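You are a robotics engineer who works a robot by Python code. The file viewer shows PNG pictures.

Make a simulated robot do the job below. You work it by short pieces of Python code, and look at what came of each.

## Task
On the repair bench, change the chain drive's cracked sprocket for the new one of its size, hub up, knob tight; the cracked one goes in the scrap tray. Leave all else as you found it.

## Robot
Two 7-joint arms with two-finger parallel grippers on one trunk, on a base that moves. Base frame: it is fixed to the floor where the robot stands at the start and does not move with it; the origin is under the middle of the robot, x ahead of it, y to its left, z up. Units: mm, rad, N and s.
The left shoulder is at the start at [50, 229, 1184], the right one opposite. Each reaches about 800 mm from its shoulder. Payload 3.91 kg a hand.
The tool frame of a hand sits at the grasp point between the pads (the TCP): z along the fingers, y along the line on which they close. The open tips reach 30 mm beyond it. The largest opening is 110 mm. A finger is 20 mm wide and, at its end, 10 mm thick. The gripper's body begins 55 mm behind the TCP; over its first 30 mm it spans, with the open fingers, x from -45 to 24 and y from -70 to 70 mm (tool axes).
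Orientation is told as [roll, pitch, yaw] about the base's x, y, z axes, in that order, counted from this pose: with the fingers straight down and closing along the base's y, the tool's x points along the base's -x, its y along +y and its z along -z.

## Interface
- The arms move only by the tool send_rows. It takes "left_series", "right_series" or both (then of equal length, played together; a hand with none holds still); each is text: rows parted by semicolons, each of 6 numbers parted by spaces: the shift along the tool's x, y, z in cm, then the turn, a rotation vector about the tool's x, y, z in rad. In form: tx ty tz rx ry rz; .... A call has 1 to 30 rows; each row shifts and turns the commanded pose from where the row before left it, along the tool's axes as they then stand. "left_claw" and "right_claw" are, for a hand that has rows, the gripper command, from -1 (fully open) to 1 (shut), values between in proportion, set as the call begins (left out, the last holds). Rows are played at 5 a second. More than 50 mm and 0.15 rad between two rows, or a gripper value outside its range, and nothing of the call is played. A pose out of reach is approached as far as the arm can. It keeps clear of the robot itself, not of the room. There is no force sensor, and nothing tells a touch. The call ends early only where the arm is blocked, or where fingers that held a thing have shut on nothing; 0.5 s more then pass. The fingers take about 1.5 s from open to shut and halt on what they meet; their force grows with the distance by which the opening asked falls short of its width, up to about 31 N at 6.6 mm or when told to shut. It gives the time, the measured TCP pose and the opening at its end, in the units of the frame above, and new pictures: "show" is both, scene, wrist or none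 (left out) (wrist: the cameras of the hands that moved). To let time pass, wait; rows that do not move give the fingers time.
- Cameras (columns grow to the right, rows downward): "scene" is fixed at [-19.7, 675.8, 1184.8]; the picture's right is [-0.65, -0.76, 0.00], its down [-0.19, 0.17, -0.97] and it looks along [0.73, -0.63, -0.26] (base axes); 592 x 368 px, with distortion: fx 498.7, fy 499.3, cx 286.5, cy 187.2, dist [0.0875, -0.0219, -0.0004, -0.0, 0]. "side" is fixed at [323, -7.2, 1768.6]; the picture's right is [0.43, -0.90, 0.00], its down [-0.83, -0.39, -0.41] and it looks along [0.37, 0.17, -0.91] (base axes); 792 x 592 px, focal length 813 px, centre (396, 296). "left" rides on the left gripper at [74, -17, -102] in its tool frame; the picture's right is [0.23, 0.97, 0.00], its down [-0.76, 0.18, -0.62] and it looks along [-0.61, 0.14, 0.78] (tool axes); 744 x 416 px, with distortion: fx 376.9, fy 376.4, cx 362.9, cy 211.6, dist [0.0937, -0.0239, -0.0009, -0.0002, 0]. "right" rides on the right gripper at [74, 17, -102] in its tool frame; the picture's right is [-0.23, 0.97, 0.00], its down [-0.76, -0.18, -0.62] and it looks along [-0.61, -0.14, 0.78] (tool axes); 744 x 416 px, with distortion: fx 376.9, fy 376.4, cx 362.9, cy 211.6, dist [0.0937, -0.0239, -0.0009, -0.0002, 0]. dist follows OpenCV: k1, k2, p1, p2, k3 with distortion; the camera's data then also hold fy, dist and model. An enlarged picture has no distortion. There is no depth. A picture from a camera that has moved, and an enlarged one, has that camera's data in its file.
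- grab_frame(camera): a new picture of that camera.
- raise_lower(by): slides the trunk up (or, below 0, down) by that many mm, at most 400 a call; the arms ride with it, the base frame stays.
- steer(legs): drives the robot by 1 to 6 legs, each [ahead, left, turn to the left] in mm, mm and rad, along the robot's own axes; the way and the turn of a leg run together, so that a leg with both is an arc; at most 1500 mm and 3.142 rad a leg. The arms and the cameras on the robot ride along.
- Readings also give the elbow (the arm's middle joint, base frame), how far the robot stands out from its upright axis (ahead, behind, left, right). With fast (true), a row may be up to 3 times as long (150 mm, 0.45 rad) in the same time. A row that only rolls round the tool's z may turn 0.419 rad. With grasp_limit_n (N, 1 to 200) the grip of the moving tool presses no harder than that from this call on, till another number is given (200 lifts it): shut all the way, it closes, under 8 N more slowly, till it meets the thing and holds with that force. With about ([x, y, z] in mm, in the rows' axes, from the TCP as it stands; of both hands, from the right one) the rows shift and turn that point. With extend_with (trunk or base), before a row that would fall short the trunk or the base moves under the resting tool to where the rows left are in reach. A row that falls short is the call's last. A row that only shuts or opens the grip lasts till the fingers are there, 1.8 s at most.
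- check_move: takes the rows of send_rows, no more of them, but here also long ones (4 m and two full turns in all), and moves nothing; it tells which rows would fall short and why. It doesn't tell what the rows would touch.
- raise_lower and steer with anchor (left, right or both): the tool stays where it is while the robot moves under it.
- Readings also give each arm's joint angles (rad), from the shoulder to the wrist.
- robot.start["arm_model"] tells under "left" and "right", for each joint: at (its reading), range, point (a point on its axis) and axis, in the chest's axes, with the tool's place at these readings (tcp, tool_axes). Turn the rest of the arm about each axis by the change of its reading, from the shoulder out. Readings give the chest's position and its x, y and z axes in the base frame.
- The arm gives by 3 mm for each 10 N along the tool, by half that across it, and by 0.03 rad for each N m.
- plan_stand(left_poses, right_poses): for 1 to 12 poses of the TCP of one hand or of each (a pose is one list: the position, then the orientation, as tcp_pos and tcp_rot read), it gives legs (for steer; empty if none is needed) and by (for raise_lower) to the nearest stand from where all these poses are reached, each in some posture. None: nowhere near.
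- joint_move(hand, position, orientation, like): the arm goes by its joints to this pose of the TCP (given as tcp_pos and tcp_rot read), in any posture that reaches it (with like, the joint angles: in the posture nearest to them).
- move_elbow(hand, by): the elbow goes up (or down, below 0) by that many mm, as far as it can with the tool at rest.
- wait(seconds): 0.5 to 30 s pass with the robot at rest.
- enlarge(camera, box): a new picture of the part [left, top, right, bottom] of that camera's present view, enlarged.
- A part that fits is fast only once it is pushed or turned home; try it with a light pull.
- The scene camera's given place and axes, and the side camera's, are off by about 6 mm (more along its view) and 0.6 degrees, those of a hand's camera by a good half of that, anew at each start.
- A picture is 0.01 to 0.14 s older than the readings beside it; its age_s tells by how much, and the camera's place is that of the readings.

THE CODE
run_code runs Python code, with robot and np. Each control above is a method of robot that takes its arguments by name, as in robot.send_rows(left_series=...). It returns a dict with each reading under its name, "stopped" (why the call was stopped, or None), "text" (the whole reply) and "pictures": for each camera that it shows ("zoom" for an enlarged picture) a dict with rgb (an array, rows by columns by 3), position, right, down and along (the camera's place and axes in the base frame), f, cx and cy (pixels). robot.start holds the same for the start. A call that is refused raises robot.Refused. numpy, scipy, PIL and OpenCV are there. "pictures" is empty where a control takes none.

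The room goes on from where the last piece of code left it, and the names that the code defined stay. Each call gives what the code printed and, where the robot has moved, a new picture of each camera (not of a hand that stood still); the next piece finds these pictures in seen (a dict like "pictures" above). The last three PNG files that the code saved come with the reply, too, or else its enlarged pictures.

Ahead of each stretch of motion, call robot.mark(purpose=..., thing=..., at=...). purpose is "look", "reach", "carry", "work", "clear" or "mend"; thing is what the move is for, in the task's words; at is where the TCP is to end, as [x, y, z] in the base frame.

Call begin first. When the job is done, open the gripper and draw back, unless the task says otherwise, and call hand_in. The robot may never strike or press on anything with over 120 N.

Request:
begin()

```text
The code runs in /workdir/runs/start0.
clock: 0.0
left_tcp_pos: [349.1, 230.4, 1169.9]
left_tcp_rot: [0.001, 0.001, 0.001]
left_opening: 109.8
left_joint angles: [-0.41, 2.285, 0.808, 2.068, 2.262, -1.482, 0.895]
left_elbow: [147.4, 453.9, 1377.7]
right_tcp_pos: [409.7, -78.6, 1188.2]
right_tcp_rot: [0.0, 0.0, -0.001]
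right_opening: 110.1
right_joint angles: [1.763, 0.421, -1.178, 1.691, -1.319, 2.009, -1.78]
right_elbow: [334.7, -337.5, 1247.4]
trunk travel left (down, up): [-404.0, 99.0]
robot x, y, heading: [-0.8, -1.3, 0.003]
stands out: [454.0, 295.0, 526.0, 406.0]
chest position: [0.5, -0.4, 1183.7]
chest axes: [[1.0, 0.0, 0.0], [0.0, 1.0, 0.0], [0.0, 0.0, 1.0]]
at 0 s; pictures: scene, right, left, side
```

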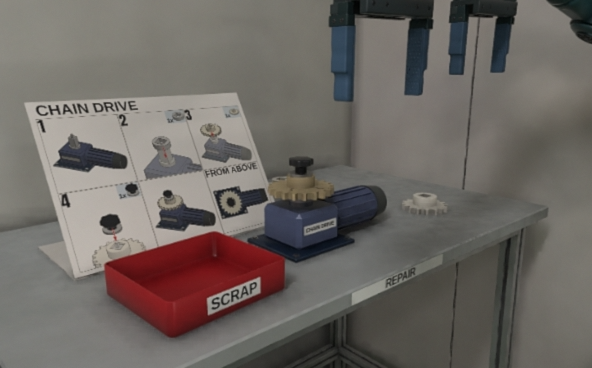

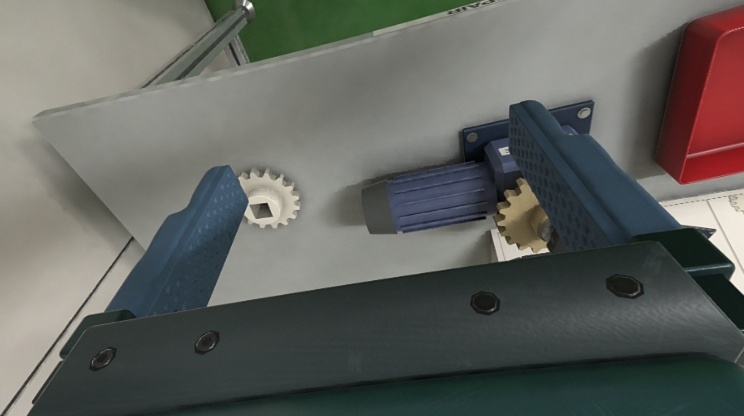

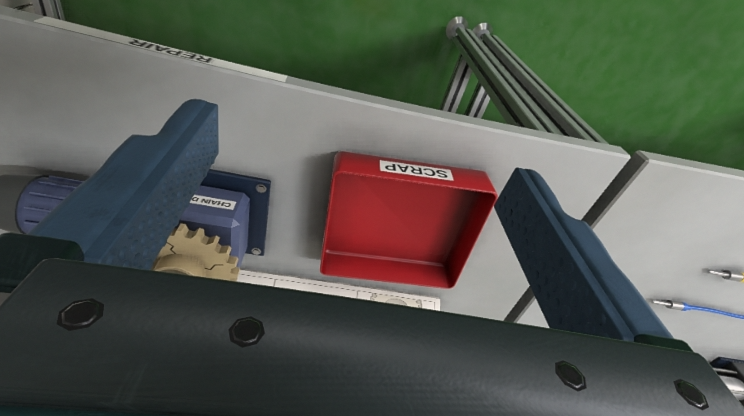

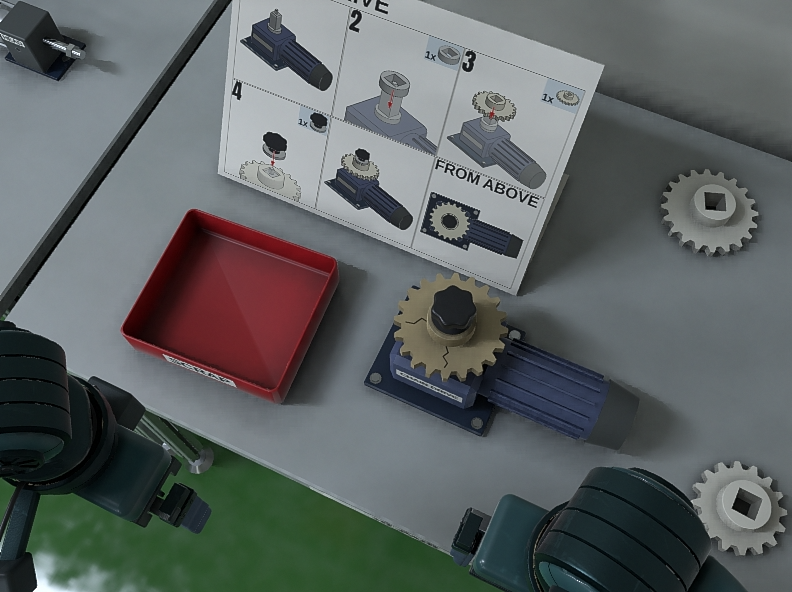

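```python
from PIL import Image
import json
print(robot.start.keys())
print(json.dumps(robot.start['arm_model'],default=lambda o:np.asarray(o).tolist()))
for k,v in robot.start['pictures'].items():
    print(k,{a:(b if a!='rgb' else b.shape) for a,b in v.items()})
def zoom(cam,box,name):
    r=robot.enlarge(camera=cam,box=box)
    p=r['pictures']['zoom']
    Image.fromarray(p['rgb']).save(name)
    return p
z1=zoom('side',[210,0,610,300],'z1.png')
z2=zoom('side',[360,255,560,445],'z2.png')
z3=zoom('side',[650,150,780,270],'z3.png')
print({a:(b if a!='rgb' else b.shape) for a,b in z2.items()})
```

```text
dict_keys(['stopped', 'text', 'clock', 'left_tcp_pos', 'left_tcp_rot', 'left_opening', 'left_joint angles', 'left_elbow', 'right_tcp_pos', 'right_tcp_rot', 'right_opening', 'right_joint angles', 'right_elbow', 'trunk travel left (down, up)', 'robot x, y, heading', 'stands out', 'chest position', 'chest axes', 'pictures', 'arm_model'])
{"left": {"at": [-0.4098, 2.28533, 0.80809, 2.06787, 2.26264, -1.48213, 0.89553], "range": [[-1.15192, 2.96706], [-0.40143, 2.56563], [-2.56563, 2.56563], [0.03491, 2.51327], [-2.86234, 2.86234], [-2.00713, 2.00713], [-3.00197, 3.00197]], "point": [[50.0, 164.6, 0.0], [50.0, 229.0, 0.0], [74.3, 299.3, 55.9], [147.9, 453.7, 190.8], [220.5, 387.9, 195.1], [347.8, 229.5, 177.1], [347.8, 229.5, 122.1]], "axis": [[0.0, -1.0, 0.0], [0.9172, 0.0, -0.3984], [-0.261, -0.7555, -0.601], [0.4553, 0.4526, -0.7667], [-0.6237, 0.7766, 0.0881], [-0.7797, -0.6261, -0.0006], [-0.0007, 0.0, 1.0]], "slides": [false, false, false, false, false, false, false], "tcp": [347.9, 229.5, -12.9], "tool_axes": [[-1.0, -0.0014, -0.0007], [-0.0014, 1.0, 0.0], [0.0007, 0.0, -1.0]]}, "right": {"at": [1.76191, 0.42115, -1.17757, 1.69035, -1.31895, 2.0087, -1.78076], "range":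 [[-1.15192, 2.96706], [-0.40143, 2.56563], [-2.56563, 2.56563], [0.03491, 2.51327], [-2.86234, 2.86234], [-2.00713, 2.00713], [-3.00197, 3.00197]], "point": [[50.0, -164.6, 0.0], [50.0, -229.0, 0.0], [133.3, -267.0, 16.1], [333.7, -338.9, 62.7], [370.4, -260.0, 107.9], [408.9, -79.3, 194.4], [408.9, -79.3, 139.4]], "axis": [[0.0, -1.0, 0.0], [0.19, 0.0, -0.9818], [0.896, -0.4089, 0.1734], [-0.3293, -0.3497, 0.8771], [0.189, 0.8857, 0.4241], [-0.978, 0.2086, 0.0001], [-0.0001, 0.0001, -1.0]], "slides": [false, false, false, false, false, false, false], "tcp": [408.9, -79.3, 4.4], "tool_axes": [[-1.0, 0.0003, 0.0001], [0.0003, 1.0, 0.0001], [-0.0001, 0.0001, -1.0]]}}
scene {'position': array([ -19.7,  675.8, 1184.8]), 'right': array([-0.651 , -0.7591,  0.    ]), 'down': array([-0.1938,  0.1662, -0.9669]), 'along': array([ 0.7339, -0.6294, -0.2553]), 'f': 498.7, 'cx': 286.5, 'cy': 187.2, 'fy': 499.3, 'dist': array([ 0.0875, -0.0219, -0.0004, -0.    ,  0.    ]), 'model': 'radial', 'age_s': 0.122, 'rgb': (368, 592, 3)}
right {'position': array([ 334. ,  -62. , 1290.4]), 'right': array([ 0.2266,  0.974 , -0.0018]), 'down': array([ 0.7605, -0.1758,  0.6252]), 'along': array([ 0.6086, -0.143 , -0.7805]), 'f': 376.9, 'cx': 362.9, 'cy': 211.6, 'fy': 376.4, 'dist': array([ 0.0937, -0.0239, -0.0009, -0.0002,  0.    ]), 'model': 'radial', 'age_s': 0.041, 'rgb': (416, 744, 3)}
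left {'position': array([ 275.4,  212.9, 1272.6]), 'right': array([-2.289e-01,  9.734e-01, -3.000e-04]), 'down': array([0.7608, 0.179 , 0.6239]), 'along': array([ 0.6074,  0.1427, -0.7815]), 'f': 376.9, 'cx': 362.9, 'cy': 211.6, 'fy': 376.4, 'dist': array([ 0.0937, -0.0239, -0.0009, -0.0002,  0.    ]), 'model': 'radial', 'age_s': 0.032, 'rgb': (416, 744, 3)}
side {'position': array([ 323. ,   -7.2, 1768.6]), 'right': array([ 0.426 , -0.9047,  0.    ]), 'down': array([-0.8259, -0.3889, -0.4082]), 'along': array([ 0.3693,  0.1739, -0.9129]), 'f': 813.3, 'cx': 396.0, 'cy': 296.0, 'age_s': 0.104, 'rgb': (592, 792, 3)}
{'position': array([ 323. ,   -7.2, 1768.6]), 'right': array([ 0.426 , -0.9047,  0.    ]), 'down': array([-0.8259, -0.3889, -0.4082]), 'along': array([ 0.3693,  0.1739, -0.9129]), 'f': 2533.9, 'cx': 196.6, 'cy': 127.7, 'age_s': 0.104, 'rgb': (592, 792, 3)}
at 0 s; pictures: z1.png, z2.png, z3.png
```

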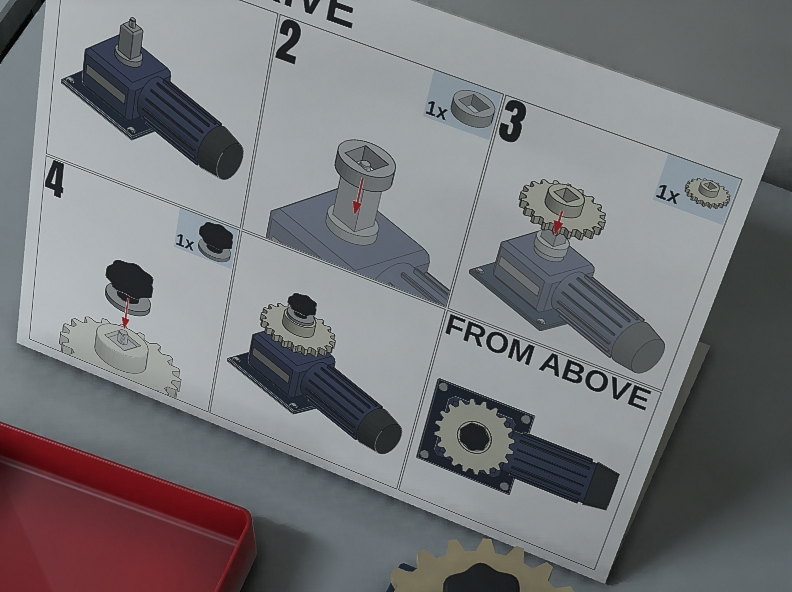

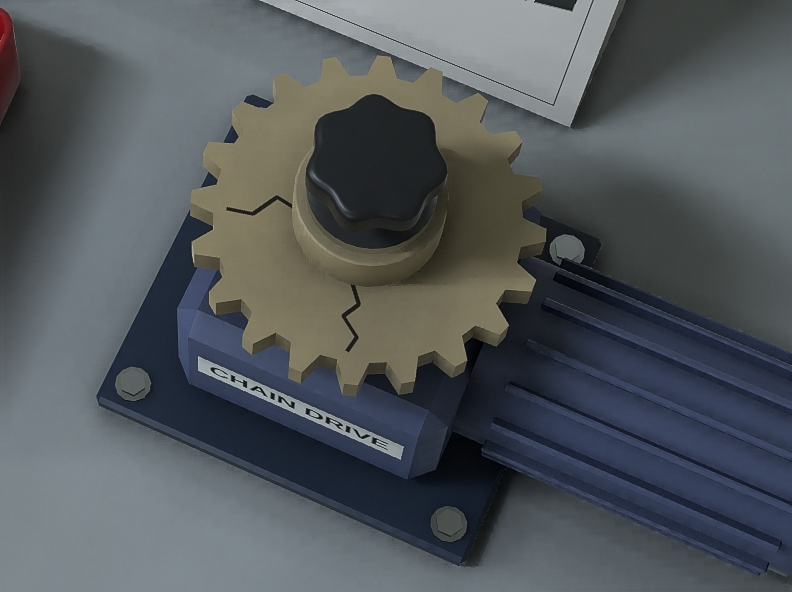

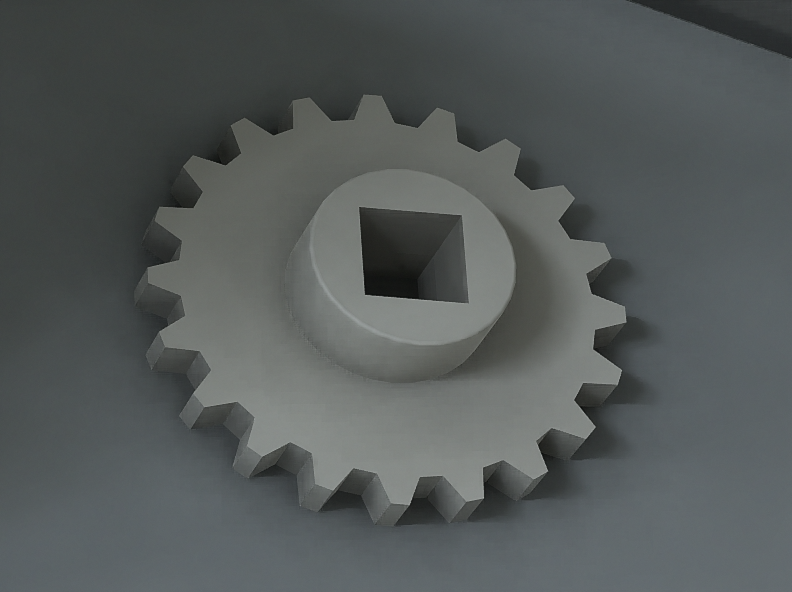

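```python
z4=zoom('side',[670,445,792,570],'z4.png')
z5=zoom('scene',[240,140,400,270],'z5.png')
z6=zoom('scene',[260,145,345,215],'z6.png')
```

```text
at 0 s; pictures: z4.png, z5.png, z6.png
```

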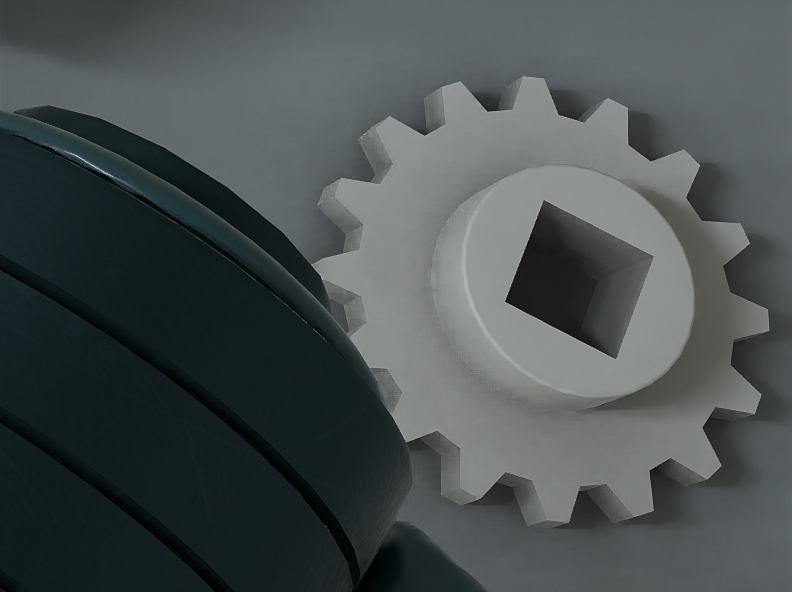

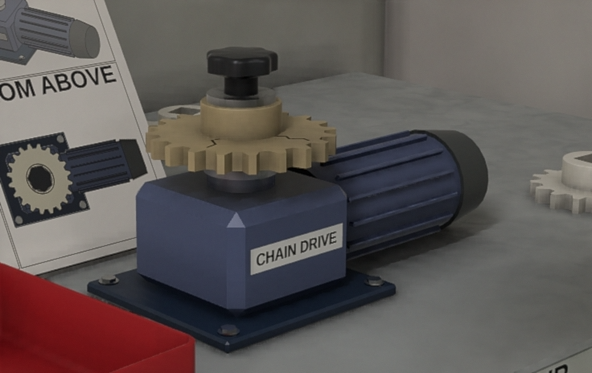

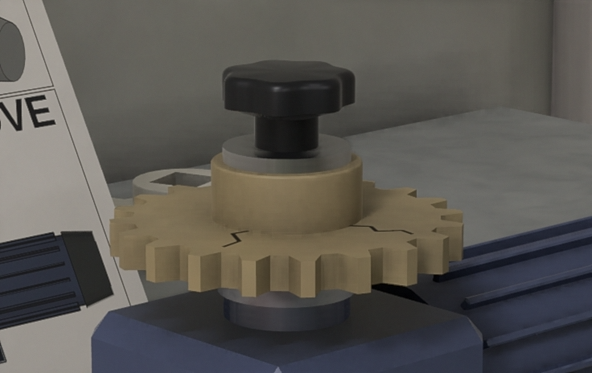

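```python
import cv2
from scipy.spatial.transform import Rotation as Rot
from scipy.optimize import least_squares
def ray(p,u,v):
    fy=p.get('fy',p['f'])
    if 'dist' in p and p['dist'] is not None and np.any(p['dist']):
        K=np.array([[p['f'],0,p['cx']],[0,fy,p['cy']],[0,0,1]])
        x,y=cv2.undistortPoints(np.array([[[u,v]]],float),K,np.array(p['dist']))[0,0]
    else:
        x,y=(u-p['cx'])/p['f'],(v-p['cy'])/fy
    d=x*np.array(p['right'])+y*np.array(p['down'])+np.array(p['along'])
    return np.array(p['position'],float),d/np.linalg.norm(d)
def onz(p,u,v,z):
    o,d=ray(p,u,v); return o+d*(z-o[2])/d[2]
def tri(*obs):
    A=np.zeros((3,3));b=np.zeros(3);R=[]
    for p,u,v in obs:
        o,d=ray(p,u,v);M=np.eye(3)-np.outer(d,d);A+=M;b+=M@o;R.append((o,M))
    x=np.linalg.solve(A,b)
    return x,[round(float(np.linalg.norm(M@(x-o))),2) for o,M in R]
def proj(p,X):
    X=np.atleast_2d(X)-np.array(p['position'])
    c=np.stack([X@p['right'],X@p['down'],X@p['along']],1)
    x,y=c[:,0]/c[:,2],c[:,1]/c[:,2]
    if 'dist' in p and p['dist'] is not None:
        k1,k2,p1,p2,k3=p['dist'];r2=x*x+y*y;s=1+k1*r2+k2*r2**2+k3*r2**3
        x,y=x*s+2*p1*x*y+p2*(r2+2*x*x),y*s+p1*(r2+2*y*y)+2*p2*x*y
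    return np.stack([p['f']*x+p['cx'],p.get('fy',p['f'])*y+p['cy']],1)
np.set_printoptions(precision=2,suppress=True,linewidth=150)
S=robot.start['pictures']
print('knob top',tri((z2,376,158),(z6,289,71)))
print('bolt FL',tri((z2,133,383),(z5,229,329)))
print('bolt FR',tri((z2,449,524),(z5,374,280),(S['right'],472,137)))
print('bolt FL',tri((z2,133,383),(z5,229,329),(S['right'],584,113),(S['left'],261,188)))
print('bolt FL hands',tri((S['right'],584,113),(S['left'],261,188)))
print('new hub',tri((z3,413,256),(z6,178,180)))
print('small hub',tri((z4,579,279),(S['scene'],425,195),(S['right'],261,211)))
z7=zoom('right',[440,80,620,270],'z7.png')
z8=zoom('left',[140,160,300,290],'z8.png')
z9=zoom('side',[385,260,520,390],'z9.png')
```

```text
knob top (array([ 643.4 ,   77.31, 1005.11]), [4.43, 4.43])
bolt FL (array([583.68, 140.92, 853.04]), [4.44, 4.44])
bolt FR (array([583.7 ,  15.39, 855.47]), [3.51, 6.42, 4.92])
bolt FL (array([584.15, 144.52, 857.19]), [2.33, 8.49, 2.8, 5.73])
bolt FL hands (array([585.8 , 147.35, 859.76]), [1.99, 1.99])
new hub (array([ 976.37, -151.47,  868.03]), [4.46, 4.46])
small hub (array([ 620.75, -282.57,  875.05]), [3.17, 7.37, 6.82])
at 0 s; pictures: z7.png, z8.png, z9.png
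```

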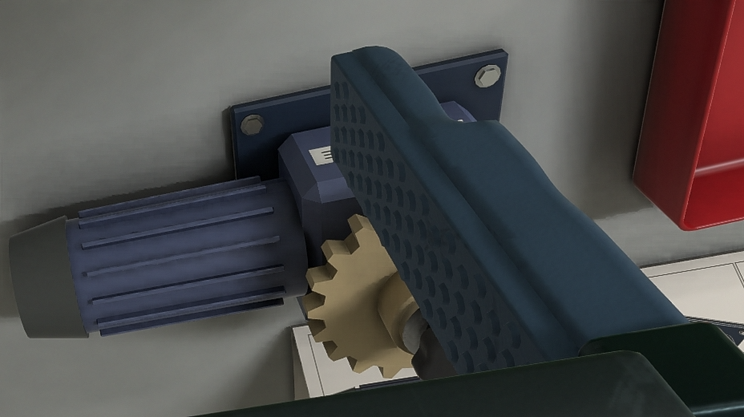

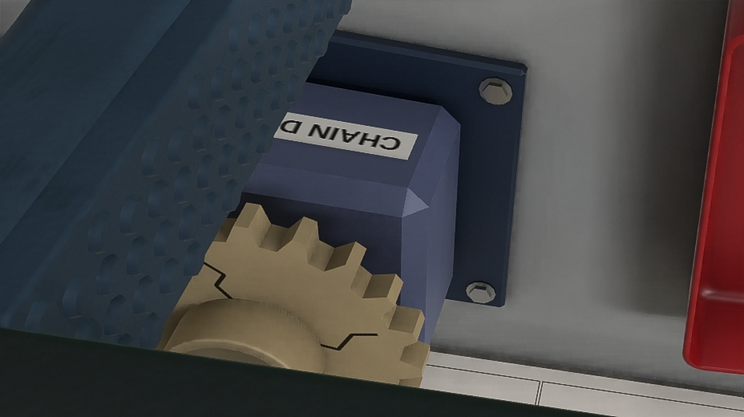

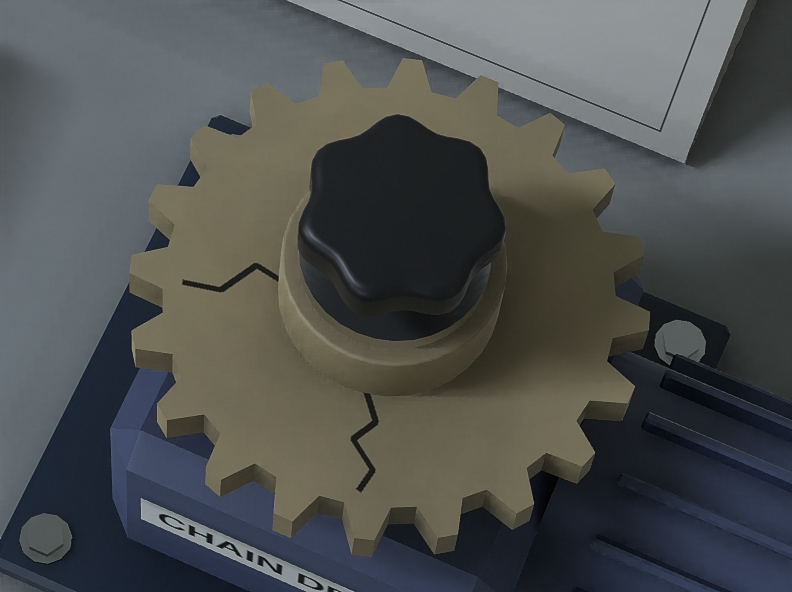

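```python
sd=S['side'];sc=S['scene']
for n,(u,v) in dict(edge1=(210,440),edge2=(440,548),trayFL=(122,330),trayFR=(277,393),trayBR=(338,260),trayBL=(190,208),signL=(219,174),signR=(517,294)).items():
    print(n,onz(sd,u,v,845),onz(sd,u,v,895))
print('corner',tri((sc,548,207),(S['right'],33,123)))
print('sign TR',tri((sc,236,93),(sd,604,66)))
print('sign BL',tri((sc,75,278),(sd,219,174)))
print('tray FL',tri((sc,171,306),(sd,124,330)),'FR',tri((sc,283,259),(sd,277,392)))
for l,r in [([[643,79,1010,0,0,0],[643,79,1080,0,0,0]],[[643,79,980,0,0,0],[976,-151,885,0,0,0],[610,310,900,0,0,0]]),
            ([[643,79,1010,0,0,0],[643,79,1080,0,0,0]],[[643,79,980,0,0,0],[610,310,900,0,0,0]]),
            ([[643,79,1010,0,0,0],[643,79,1080,0,0,0]],[[643,79,980,0,0,0],[976,-151,885,0,0,0]]),
            ([[643,79,1010,0,0,0],[643,79,1080,0,0,0]],[[643,79,980,0,0,0],[976,-151,885,0,-0.5,0]]),
            ([[643,79,1010,0,0,0],[643,79,1080,0,0,0]],[[643,79,980,0,0,0]])]:
    print(robot.plan_stand(left_poses=l,right_poses=r))
a=zoom('scene',[280,190,592,368],'z1.png')
a=zoom('left',[380,0,744,200],'z2.png')
a=zoom('side',[0,380,460,592],'z3.png')
```

```text
edge1 [440.79 285.25 845.  ] [434.41 269.42 895.  ]
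edge2 [444.24  -3.24 845.  ] [437.68  -3.46 895.  ]
trayFL [512.95 452.07 845.  ] [502.66 427.21 895.  ]
trayFR [523.23 242.42 845.  ] [512.39 228.91 895.  ]
trayBR [710.55 256.65 845.  ] [689.57 242.37 895.  ]
trayBL [695.92 466.04 845.  ] [675.73 440.42 895.  ]
signL [757.3  458.17 845.  ] [733.79 432.98 895.  ]
signR [763.29  33.57 845.  ] [739.45  31.37 895.  ]
corner (array([ 450.75, -515.31,  838.05]), [8.55, 8.55])
sign TR (array([ 909.12,   32.54, 1106.  ]), [5.43, 5.43])
sign BL (array([753.74, 453.51, 846.57]), [3.96, 3.96])
tray FL (array([500.88, 422.88, 889.03]), [5.83, 5.83]) FR (array([512.54, 228.94, 891.19]), [2.19, 2.19])
{'stopped': None, 'text': 'legs: None\nby: None', 'legs': None, 'by': None, 'pictures': {}}
{'stopped': None, 'text': 'legs: [[300.0, 225.0, 0.0]]\nby: 0.0', 'legs': [[300.0, 225.0, 0.0]], 'by': 0.0, 'pictures': {}}
{'stopped': None, 'text': 'legs: None\nby: None', 'legs': None, 'by': None, 'pictures': {}}
{'stopped': None, 'text': 'legs: [[300.0, 75.0, 0.0]]\nby: -100.0', 'legs': [[300.0, 75.0, 0.0]], 'by': -100.0, 'pictures': {}}
{'stopped': None, 'text': 'legs: [[225.0, 0.0, 0.0]]\nby: 0.0', 'legs': [[225.0, 0.0, 0.0]], 'by': 0.0, 'pictures': {}}
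at 0 s; pictures: scene, side, z1.png, z2.png, z3.png
```

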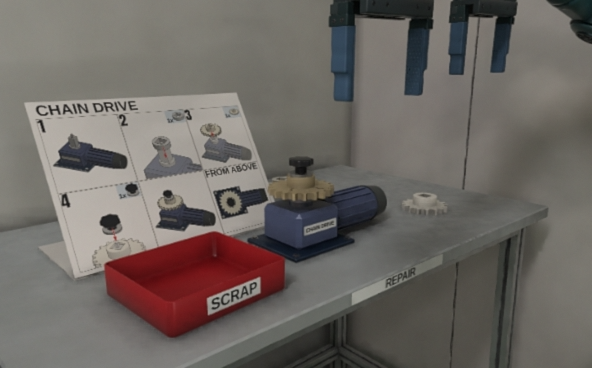

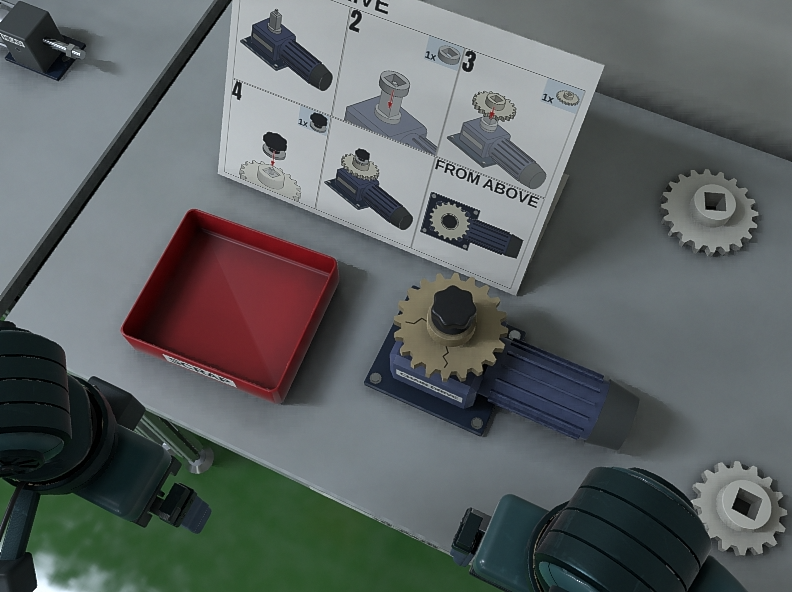

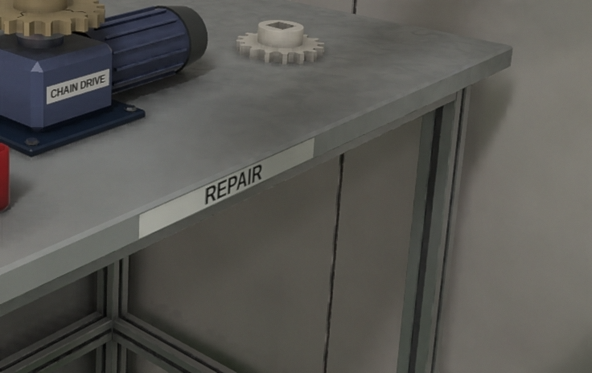

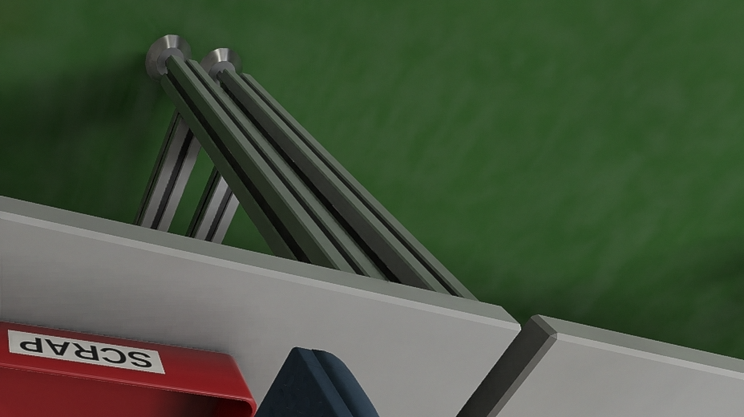

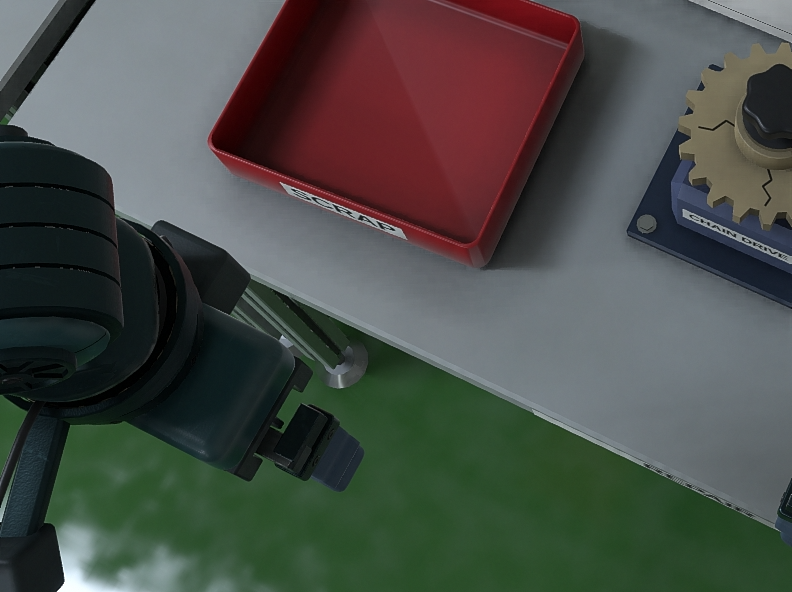

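```python
fl1=zoom('left',[120,85,260,205],'z1.png')
fl2=zoom('left',[470,155,610,275],'z2.png')
fl3=zoom('left',[470,160,700,350],'z3.png')
for p in (fl1,fl2): print({a:(b if a!='rgb' else b.shape) for a,b in p.items()})
np.set_printoptions(precision=4)
print(S['left']['right'],fl1['right'])
np.set_printoptions(precision=2)
```

```text
{'position': array([ 275.4,  212.9, 1272.6]), 'right': array([-0.23,  0.97, -0.  ]), 'down': array([0.76, 0.18, 0.62]), 'along': array([ 0.61,  0.14, -0.78]), 'f': 1328.5, 'cx': 964.5, 'cy': 438.9, 'age_s': 0.032, 'rgb': (417, 744, 3)}
{'position': array([ 275.4,  212.9, 1272.6]), 'right': array([-0.23,  0.97, -0.  ]), 'down': array([0.76, 0.18, 0.62]), 'along': array([ 0.61,  0.14, -0.78]), 'f': 1319.6, 'cx': -232.4, 'cy': 196.4, 'age_s': 0.032, 'rgb': (417, 744, 3)}
[-0.2289  0.9734 -0.0003] [-0.2289  0.9734 -0.0003]
at 0 s; pictures: z1.png, z2.png, z3.png
```

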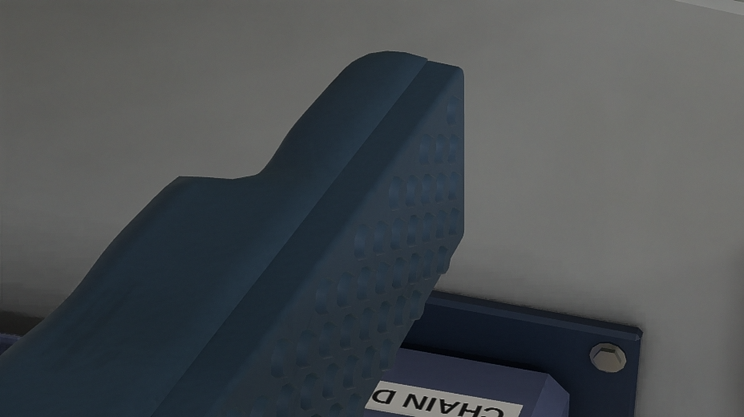

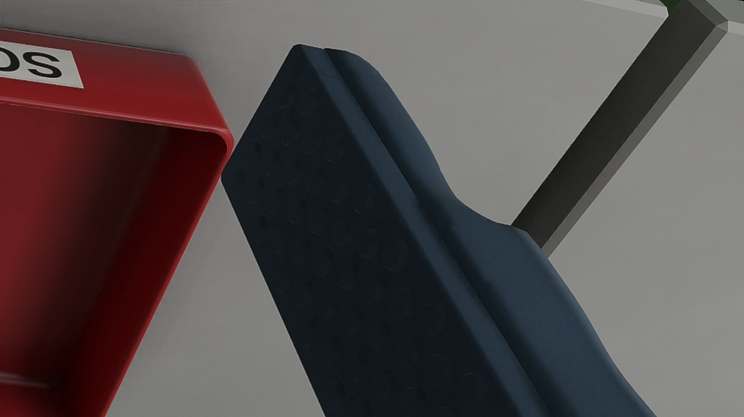

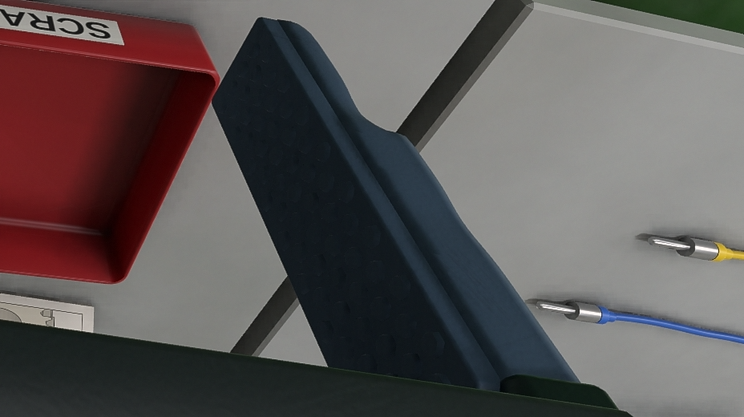

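```python
fr1=zoom('right',[150,150,290,270],'z1.png')
fr2=zoom('right',[480,85,620,205],'z2.png')
fr3=zoom('right',[480,90,700,270],'z3.png')
```

```text
at 0 s; pictures: z1.png, z2.png, z3.png
```

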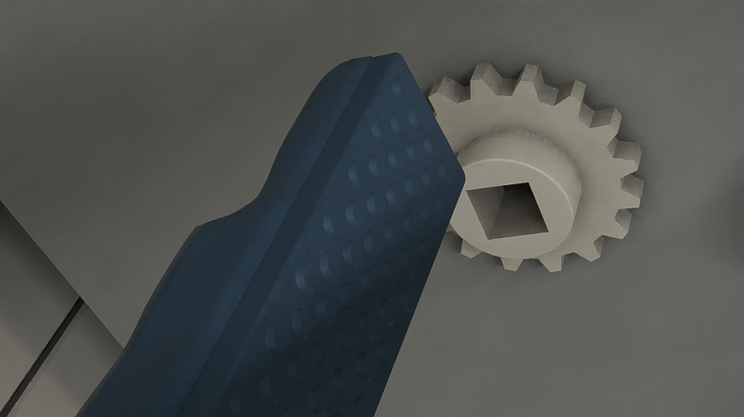

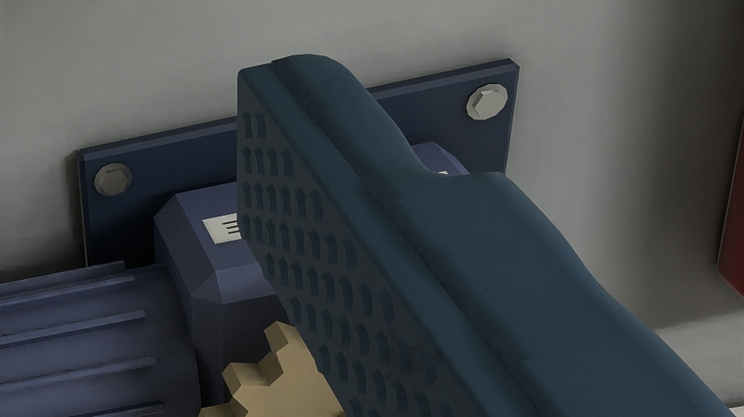

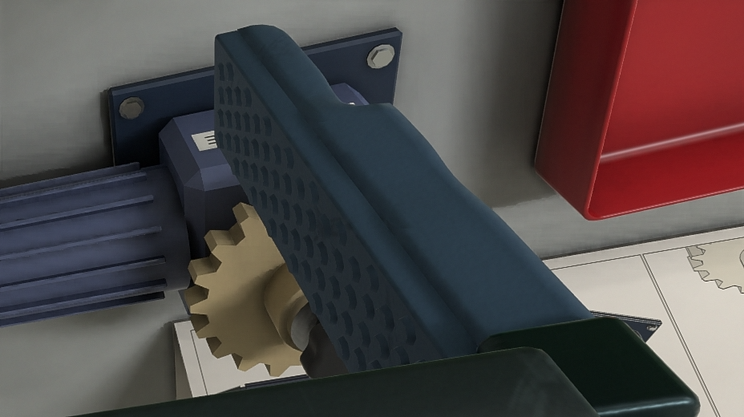

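```python
R0=np.diag([-1.,1,-1])
def Rt(rpy): return Rot.from_euler('xyz',rpy).as_matrix()@R0
def rpy(R): return Rot.from_matrix(R@R0.T).as_euler('xyz')
def camtool(p,r,h):
    R=Rt(r[h+'_tcp_rot']);t=np.array(r[h+'_tcp_pos'])
    return R.T@(p['position']-t), R.T@np.stack([p['right'],p['down'],p['along']],1)
np.set_printoptions(precision=4)
for h in('left','right'): print(h,*camtool(S[h],robot.start,h),sep='\n')
def nomcam(h):
    t=np.array([74,-17. if h=='left' else 17.,-102])
    s=1 if h=='left' else -1
    al=np.array([-0.608,0.142*s,0.781]);al/=np.linalg.norm(al)
    ri=np.array([0.142*s,0.608,0]);ri/=np.linalg.norm(ri)
    return t,np.stack([ri,np.cross(al,ri),al],1)
def withpose(p,t,R):
    q=dict(p);q['position']=t;q['right'],q['down'],q['along']=R.T;return q
np.set_printoptions(precision=2)
tips={'left':[(fl1,464,68),(fl1,464,236),(fl2,294,44),(fl2,220,177)],'right':[(fr1,400,52),(fr1,466,180),(fr2,238,70),(fr2,238,235)]}
for h in tips:
    for p,u,v in tips[h]:
        print(h,onz(withpose(p,*nomcam(h)),u,v,30))
AM=robot.start['arm_model']
def fk(h,q):
    m=AM[h];R=np.eye(3);t=np.zeros(3);pts=[]
    for i in range(7):
        a=np.array(m['axis'][i]);a=a/np.linalg.norm(a);P=np.array(m['point'][i])
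        pts.append(R@P+t)
        Ri=Rot.from_rotvec(a*(q[i]-m['at'][i])).as_matrix()
        t=t+R@(P-Ri@P);R=R@Ri
    return R@np.array(m['tcp'])+t,R@np.array(m['tool_axes']).T,pts
for h in AM:
    for q4 in (0.035,0.2,0.4,0.6,2.513):
        q=list(AM[h]['at']);q[3]=q4;_,_,pts=fk(h,q);print(h,q4,np.linalg.norm(pts[5]-pts[1]))
```

```text
left
[  73.8201  -17.3237 -102.6436]
[[ 0.2279 -0.7604 -0.6083]
 [ 0.9736  0.1789  0.1413]
 [ 0.0015 -0.6245  0.781 ]]
right
[  75.7166   16.5243 -102.2   ]
[[-0.2256 -0.7607 -0.6087]
 [ 0.9742 -0.175  -0.1424]
 [ 0.0018 -0.6252  0.7805]]
left [  7.49 -54.92  30.  ]
left [-12.99 -54.95  30.  ]
left [ 7.55 61.9  30.  ]
left [-12.68  62.05  30.  ]
right [  7.07 -53.91  30.  ]
right [-12.18 -54.09  30.  ]
right [ 7.08 55.51 30.  ]
right [-13.05  55.59  30.  ]
left 0.035 610.5934174882843
left 0.2 610.9365815737402
left 0.4 605.7843101649659
left 0.6 594.5809003618172
left 2.513 226.84802493184645
right 0.035 610.5864475393266
right 0.2 610.9247259060116
right 0.4 605.7666618307678
right 0.6 594.5576561852542
right 2.513 226.7917913051417
at 0 s; pictures: none, as the robot has not moved
```

```python
for r in ([[976,-151,885,0,0,0]],[[940,-151,885,0,0,0]],[[976,-151,885,0,-0.2,0]],[[976,-151,885,0,-0.3,0],[643,79,980,0,-0.3,0]]):
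    print(r,robot.plan_stand(right_poses=r)['text'])
def ik(h,pos,R,stand,q0):
    bx,by,th,cz=stand
    Rc=Rot.from_euler('z',th).as_matrix()
    p=Rc.T@(np.array(pos)-[bx,by,cz]);Rr=Rc.T@R
    lo,hi=np.array(AM[h]['range']).T
    q0=np.clip(q0,lo+.01,hi-.01)
    def f(q):
        t,Rq,_=fk(h,q)
        return np.r_[t-p,200*Rot.from_matrix(Rq@Rr.T).as_rotvec(),0.5*(q-q0)]
    s=least_squares(f,q0,bounds=(lo,hi))
    t,Rq,pts=fk(h,s.x)
    return s.x,np.linalg.norm(s.fun[:6]),Rc@pts[3]+[bx,by,cz]
for stand in ([260,60,0.4,1184],[260,60,0.4,1120],[270,40,0.45,1184],[280,20,0.35,1184]):
    print(stand)
    q=np.array(AM['left']['at'])
    print(' L',*ik('left',[643,79,1015],Rt([0,0,0]),stand,q))
    q=np.array(AM['right']['at'])
    for P in ([643,79,985],[600,310,900],[976,-151,890]):
        o=ik('right',P,Rt([0,0,0]),stand,q);print(' R',P,*o)
```

```text
[[976, -151, 885, 0, 0, 0]] legs: [[225.0, -75.0, 0.0], [0.0, 0.0, 1.047]]
by: -100.0
[[940, -151, 885, 0, 0, 0]] legs: [[225.0, -75.0, 0.0], [0.0, 0.0, 1.047]]
by: -100.0
[[976, -151, 885, 0, -0.2, 0]] legs: [[225.0, -75.0, 0.0], [0.0, 0.0, 1.047]]
by: -100.0
[[976, -151, 885, 0, -0.3, 0], [643, 79, 980, 0, -0.3, 0]] legs: [[225.0, -75.0, 0.0], [0.0, 0.0, 1.047]]
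by: 0.0
[260, 60, 0.4, 1184]
 L [-1.15  2.57  1.25  2.18  1.77 -0.82  1.14] 170.8229012250287 [ 387.06  528.39 1288.28]
 R [643, 79, 985] [ 1.37  0.73 -1.38  2.15 -1.67  1.7  -1.34] 0.0017116781385712787 [ 690.83 -215.59 1138.85]
 R [600, 310, 900] [ 1.32 -0.04 -1.57  1.38 -1.82  1.53 -1.31] 0.001375251437871538 [ 657.65   15.38 1106.08]
 R [976, -151, 890] [ 1.33  0.75 -1.44  0.66 -1.65  1.41 -2.84] 0.005708930501638568 [ 687.68 -220.68 1129.15]
[260, 60, 0.4, 1120]
 L [-1.15  2.57  1.4   2.14  1.87 -0.95  1.13] 161.88876929247076 [ 386.53  527.51 1227.11]
 R [643, 79, 985] [ 1.5   0.71 -1.3   2.13 -1.49  1.79 -1.32] 0.0013980049551449462 [ 695.72 -209.28 1107.96]
 R [600, 310, 900] [ 1.43 -0.04 -1.5   1.43 -1.72  1.62 -1.29] 0.0011920208972134132 [ 664.95   16.72 1077.7 ]
 R [976, -151, 890] [ 1.44  0.8  -1.43  0.75 -1.67  1.53 -2.8 ] 0.004544453407250423 [ 687.25 -233.82 1092.79]
[270, 40, 0.45, 1184]
 L [-1.15  2.57  1.26  2.2   1.77 -0.83  1.1 ] 166.61751406395362 [ 373.49  514.13 1288.35]
 R [643, 79, 985] [ 1.37  0.72 -1.38  2.17 -1.67  1.7  -1.26] 0.0017982865842220313 [ 714.58 -210.58 1137.63]
 R [600, 310, 900] [ 1.32 -0.05 -1.57  1.36 -1.82  1.53 -1.28] 0.0014117524278007521 [ 668.01   17.62 1106.38]
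 R [976, -151, 890] [ 1.3   0.87 -1.43  0.86 -1.66  1.41 -2.71] 0.0032040521924758584 [ 699.12 -256.95 1130.1 ]
[280, 20, 0.35, 1184]
 L [-1.15  2.57  1.25  2.17  1.79 -0.94  1.16] 122.46955233931219 [ 430.33  481.5  1288.14]
 R [643, 79, 985] [ 1.39  0.52 -1.41  2.05 -1.68  1.71 -1.28] 0.0015893952956170041 [ 710.6  -211.34 1136.12]
 R [600, 310, 900] [ 1.33 -0.26 -1.6   1.15 -1.79  1.5  -1.37] 0.0017151383957101961 [ 640.33   13.08 1114.39]
 R [976, -151, 890] [ 1.34  0.67 -1.45  0.77 -1.68  1.42 -2.7 ] 0.004201693088779975 [ 699.73 -259.81 1127.27]
at 0 s; pictures: scene, side
```

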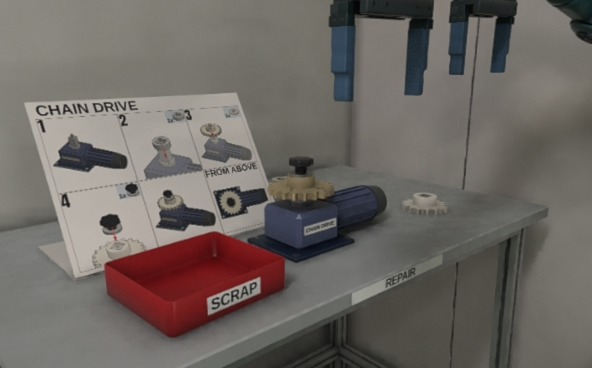

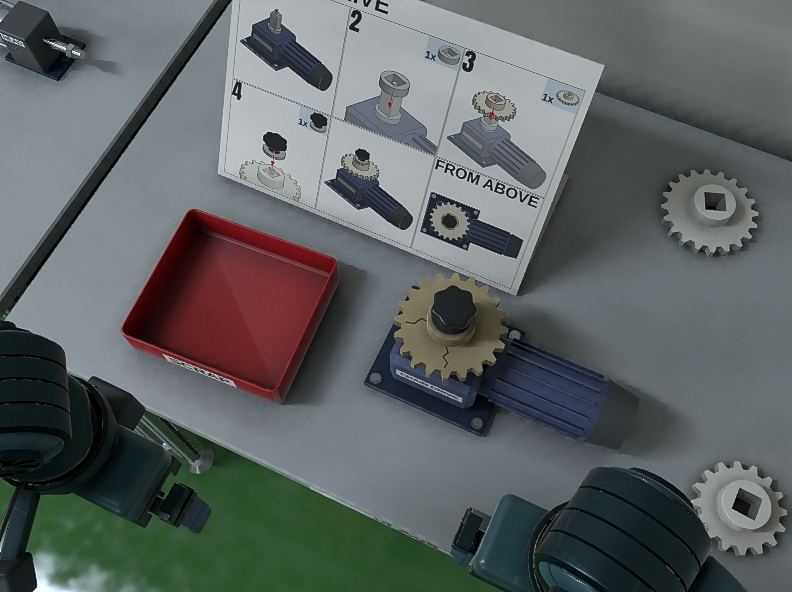

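```python
a=zoom('side',[228,0,360,100],'z1.png')
a=zoom('side',[215,105,347,205],'z2.png')
a=zoom('side',[335,35,467,135],'z3.png')
zs_new=robot.enlarge(camera='side',box=[645,163,777,262])['pictures']['zoom']
zs_old=robot.enlarge(camera='side',box=[385,268,517,383])['pictures']['zoom']
zc_0=robot.enlarge(camera='scene',box=[252,150,350,211])['pictures']['zoom']
```

```text
at 0 s; pictures: z1.png, z2.png, z3.png
```

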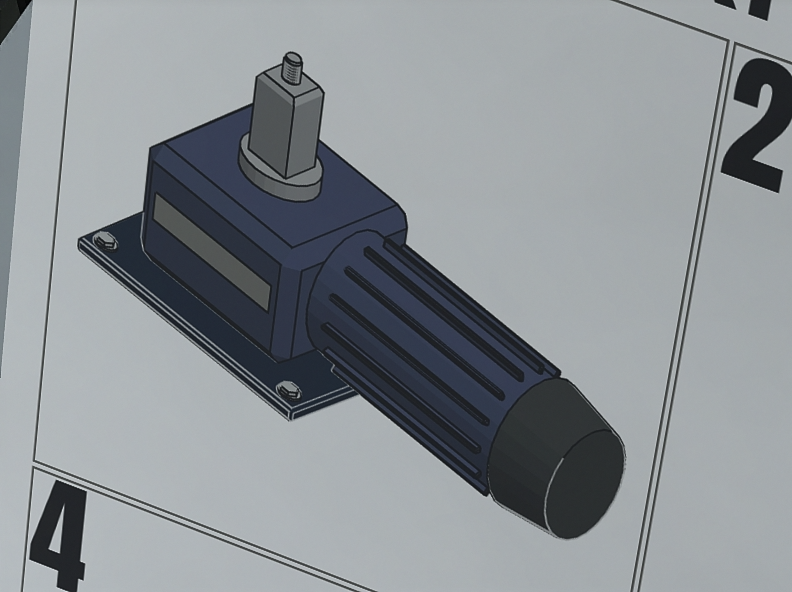

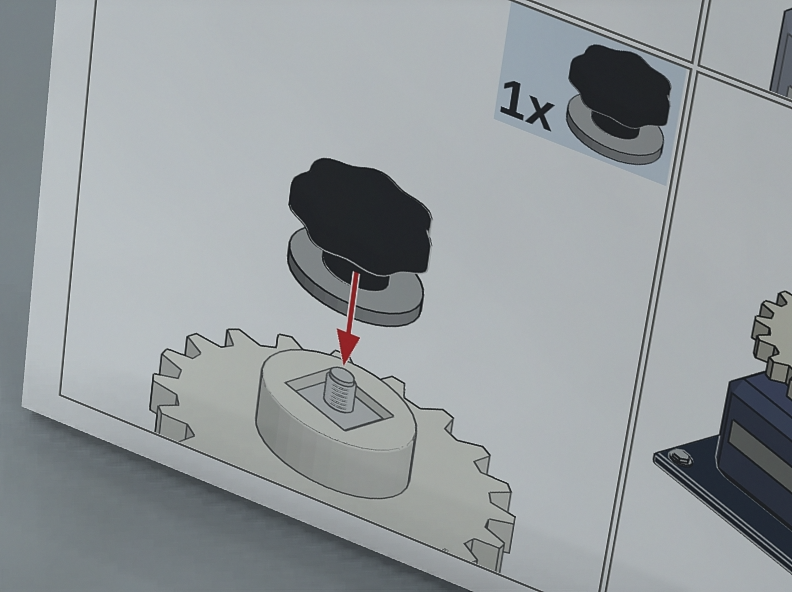

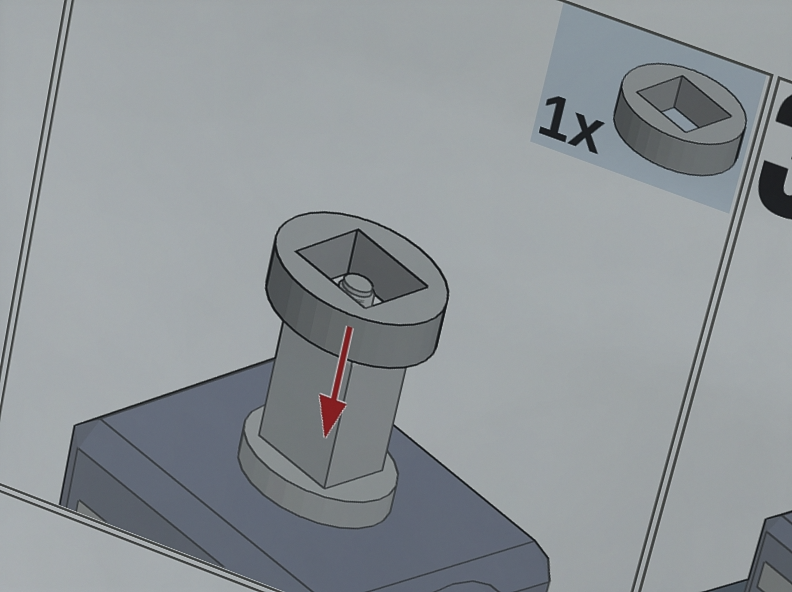

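```python
robot.mark(purpose='reach',thing='knob',at=[638,178,1188])
r=robot.steer(legs=[[247,-11,0.5]])
print(r['text'])
last=r
```

```text
clock: 2.1
left_tcp_pos: [433.4, 416.4, 1171.2]
left_tcp_rot: [-0.001, 0.001, 0.495]
left_opening: 109.8
left_joint angles: [-0.41, 2.285, 0.808, 2.068, 2.262, -1.482, 0.895]
left_elbow: [152.5, 516.5, 1374.4]
right_tcp_pos: [635.0, 173.4, 1188.5]
right_tcp_rot: [0.0, -0.002, 0.493]
right_opening: 110.1
right_joint angles: [1.763, 0.421, -1.178, 1.691, -1.319, 2.009, -1.78]
right_elbow: [691.4, -90.0, 1248.4]
trunk travel left (down, up): [-404.0, 99.0]
robot x, y, heading: [233.5, 50.3, 0.495]
stands out: [454.0, 295.0, 526.0, 406.0]
chest position: [237.7, 48.5, 1184.3]
chest axes: [[0.88, 0.4749, -0.0004], [-0.4749, 0.88, -0.0001], [0.0002, 0.0003, 1.0]]
at 2 s; pictures: scene, right, left, side
```

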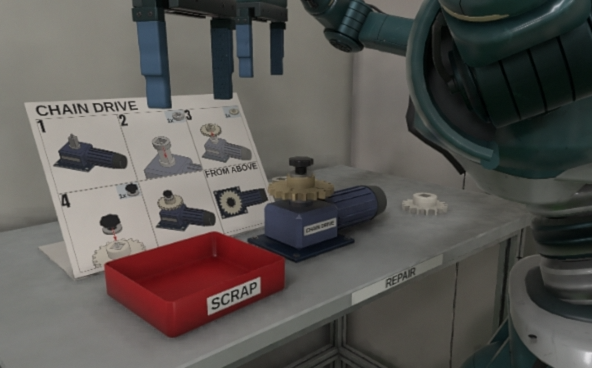

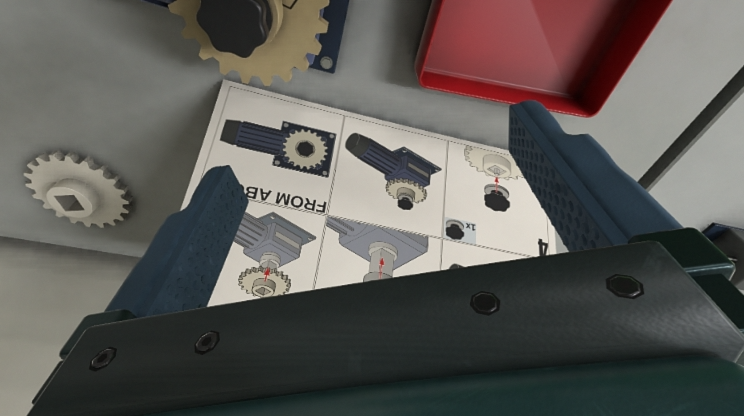

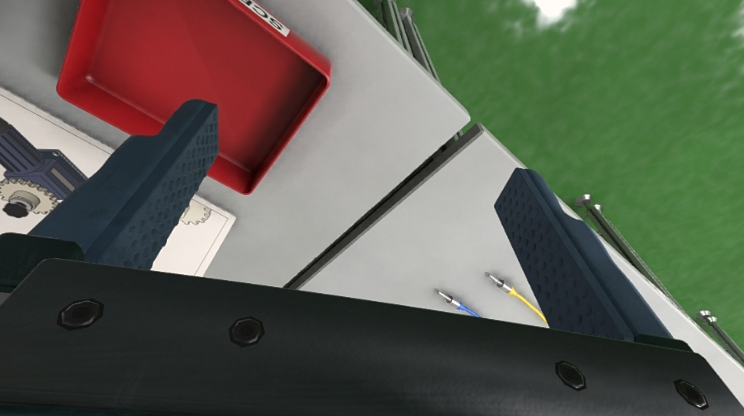

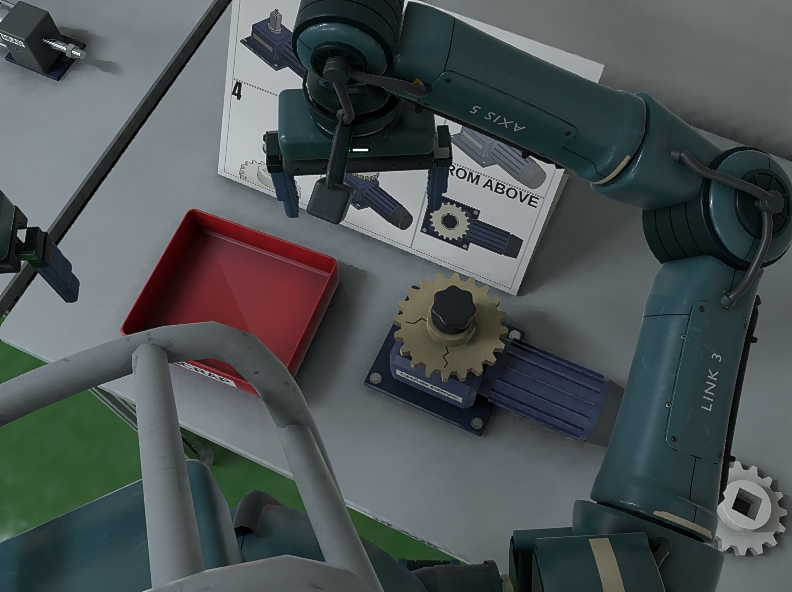

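```python
V1=dict(seen);r1=r
b1=zoom('right',[15,140,145,240],'z1.png')
b2=zoom('right',[160,0,360,110],'z2.png')
b3=zoom('right',[180,70,480,240],'z3.png')
print(camtool(V1['right'],r1,'right'))
print(V1['right']['position'],b1['position'])
```

```text
(array([  74.1 ,   17.21, -100.85]), array([[-0.23, -0.76, -0.6 ],
       [ 0.97, -0.18, -0.14],
       [ 0.  , -0.62,  0.78]]))
[ 561.4  153.4 1289.2] [ 561.4  153.4 1289.2]
at 2 s; pictures: z1.png, z2.png, z3.png
```

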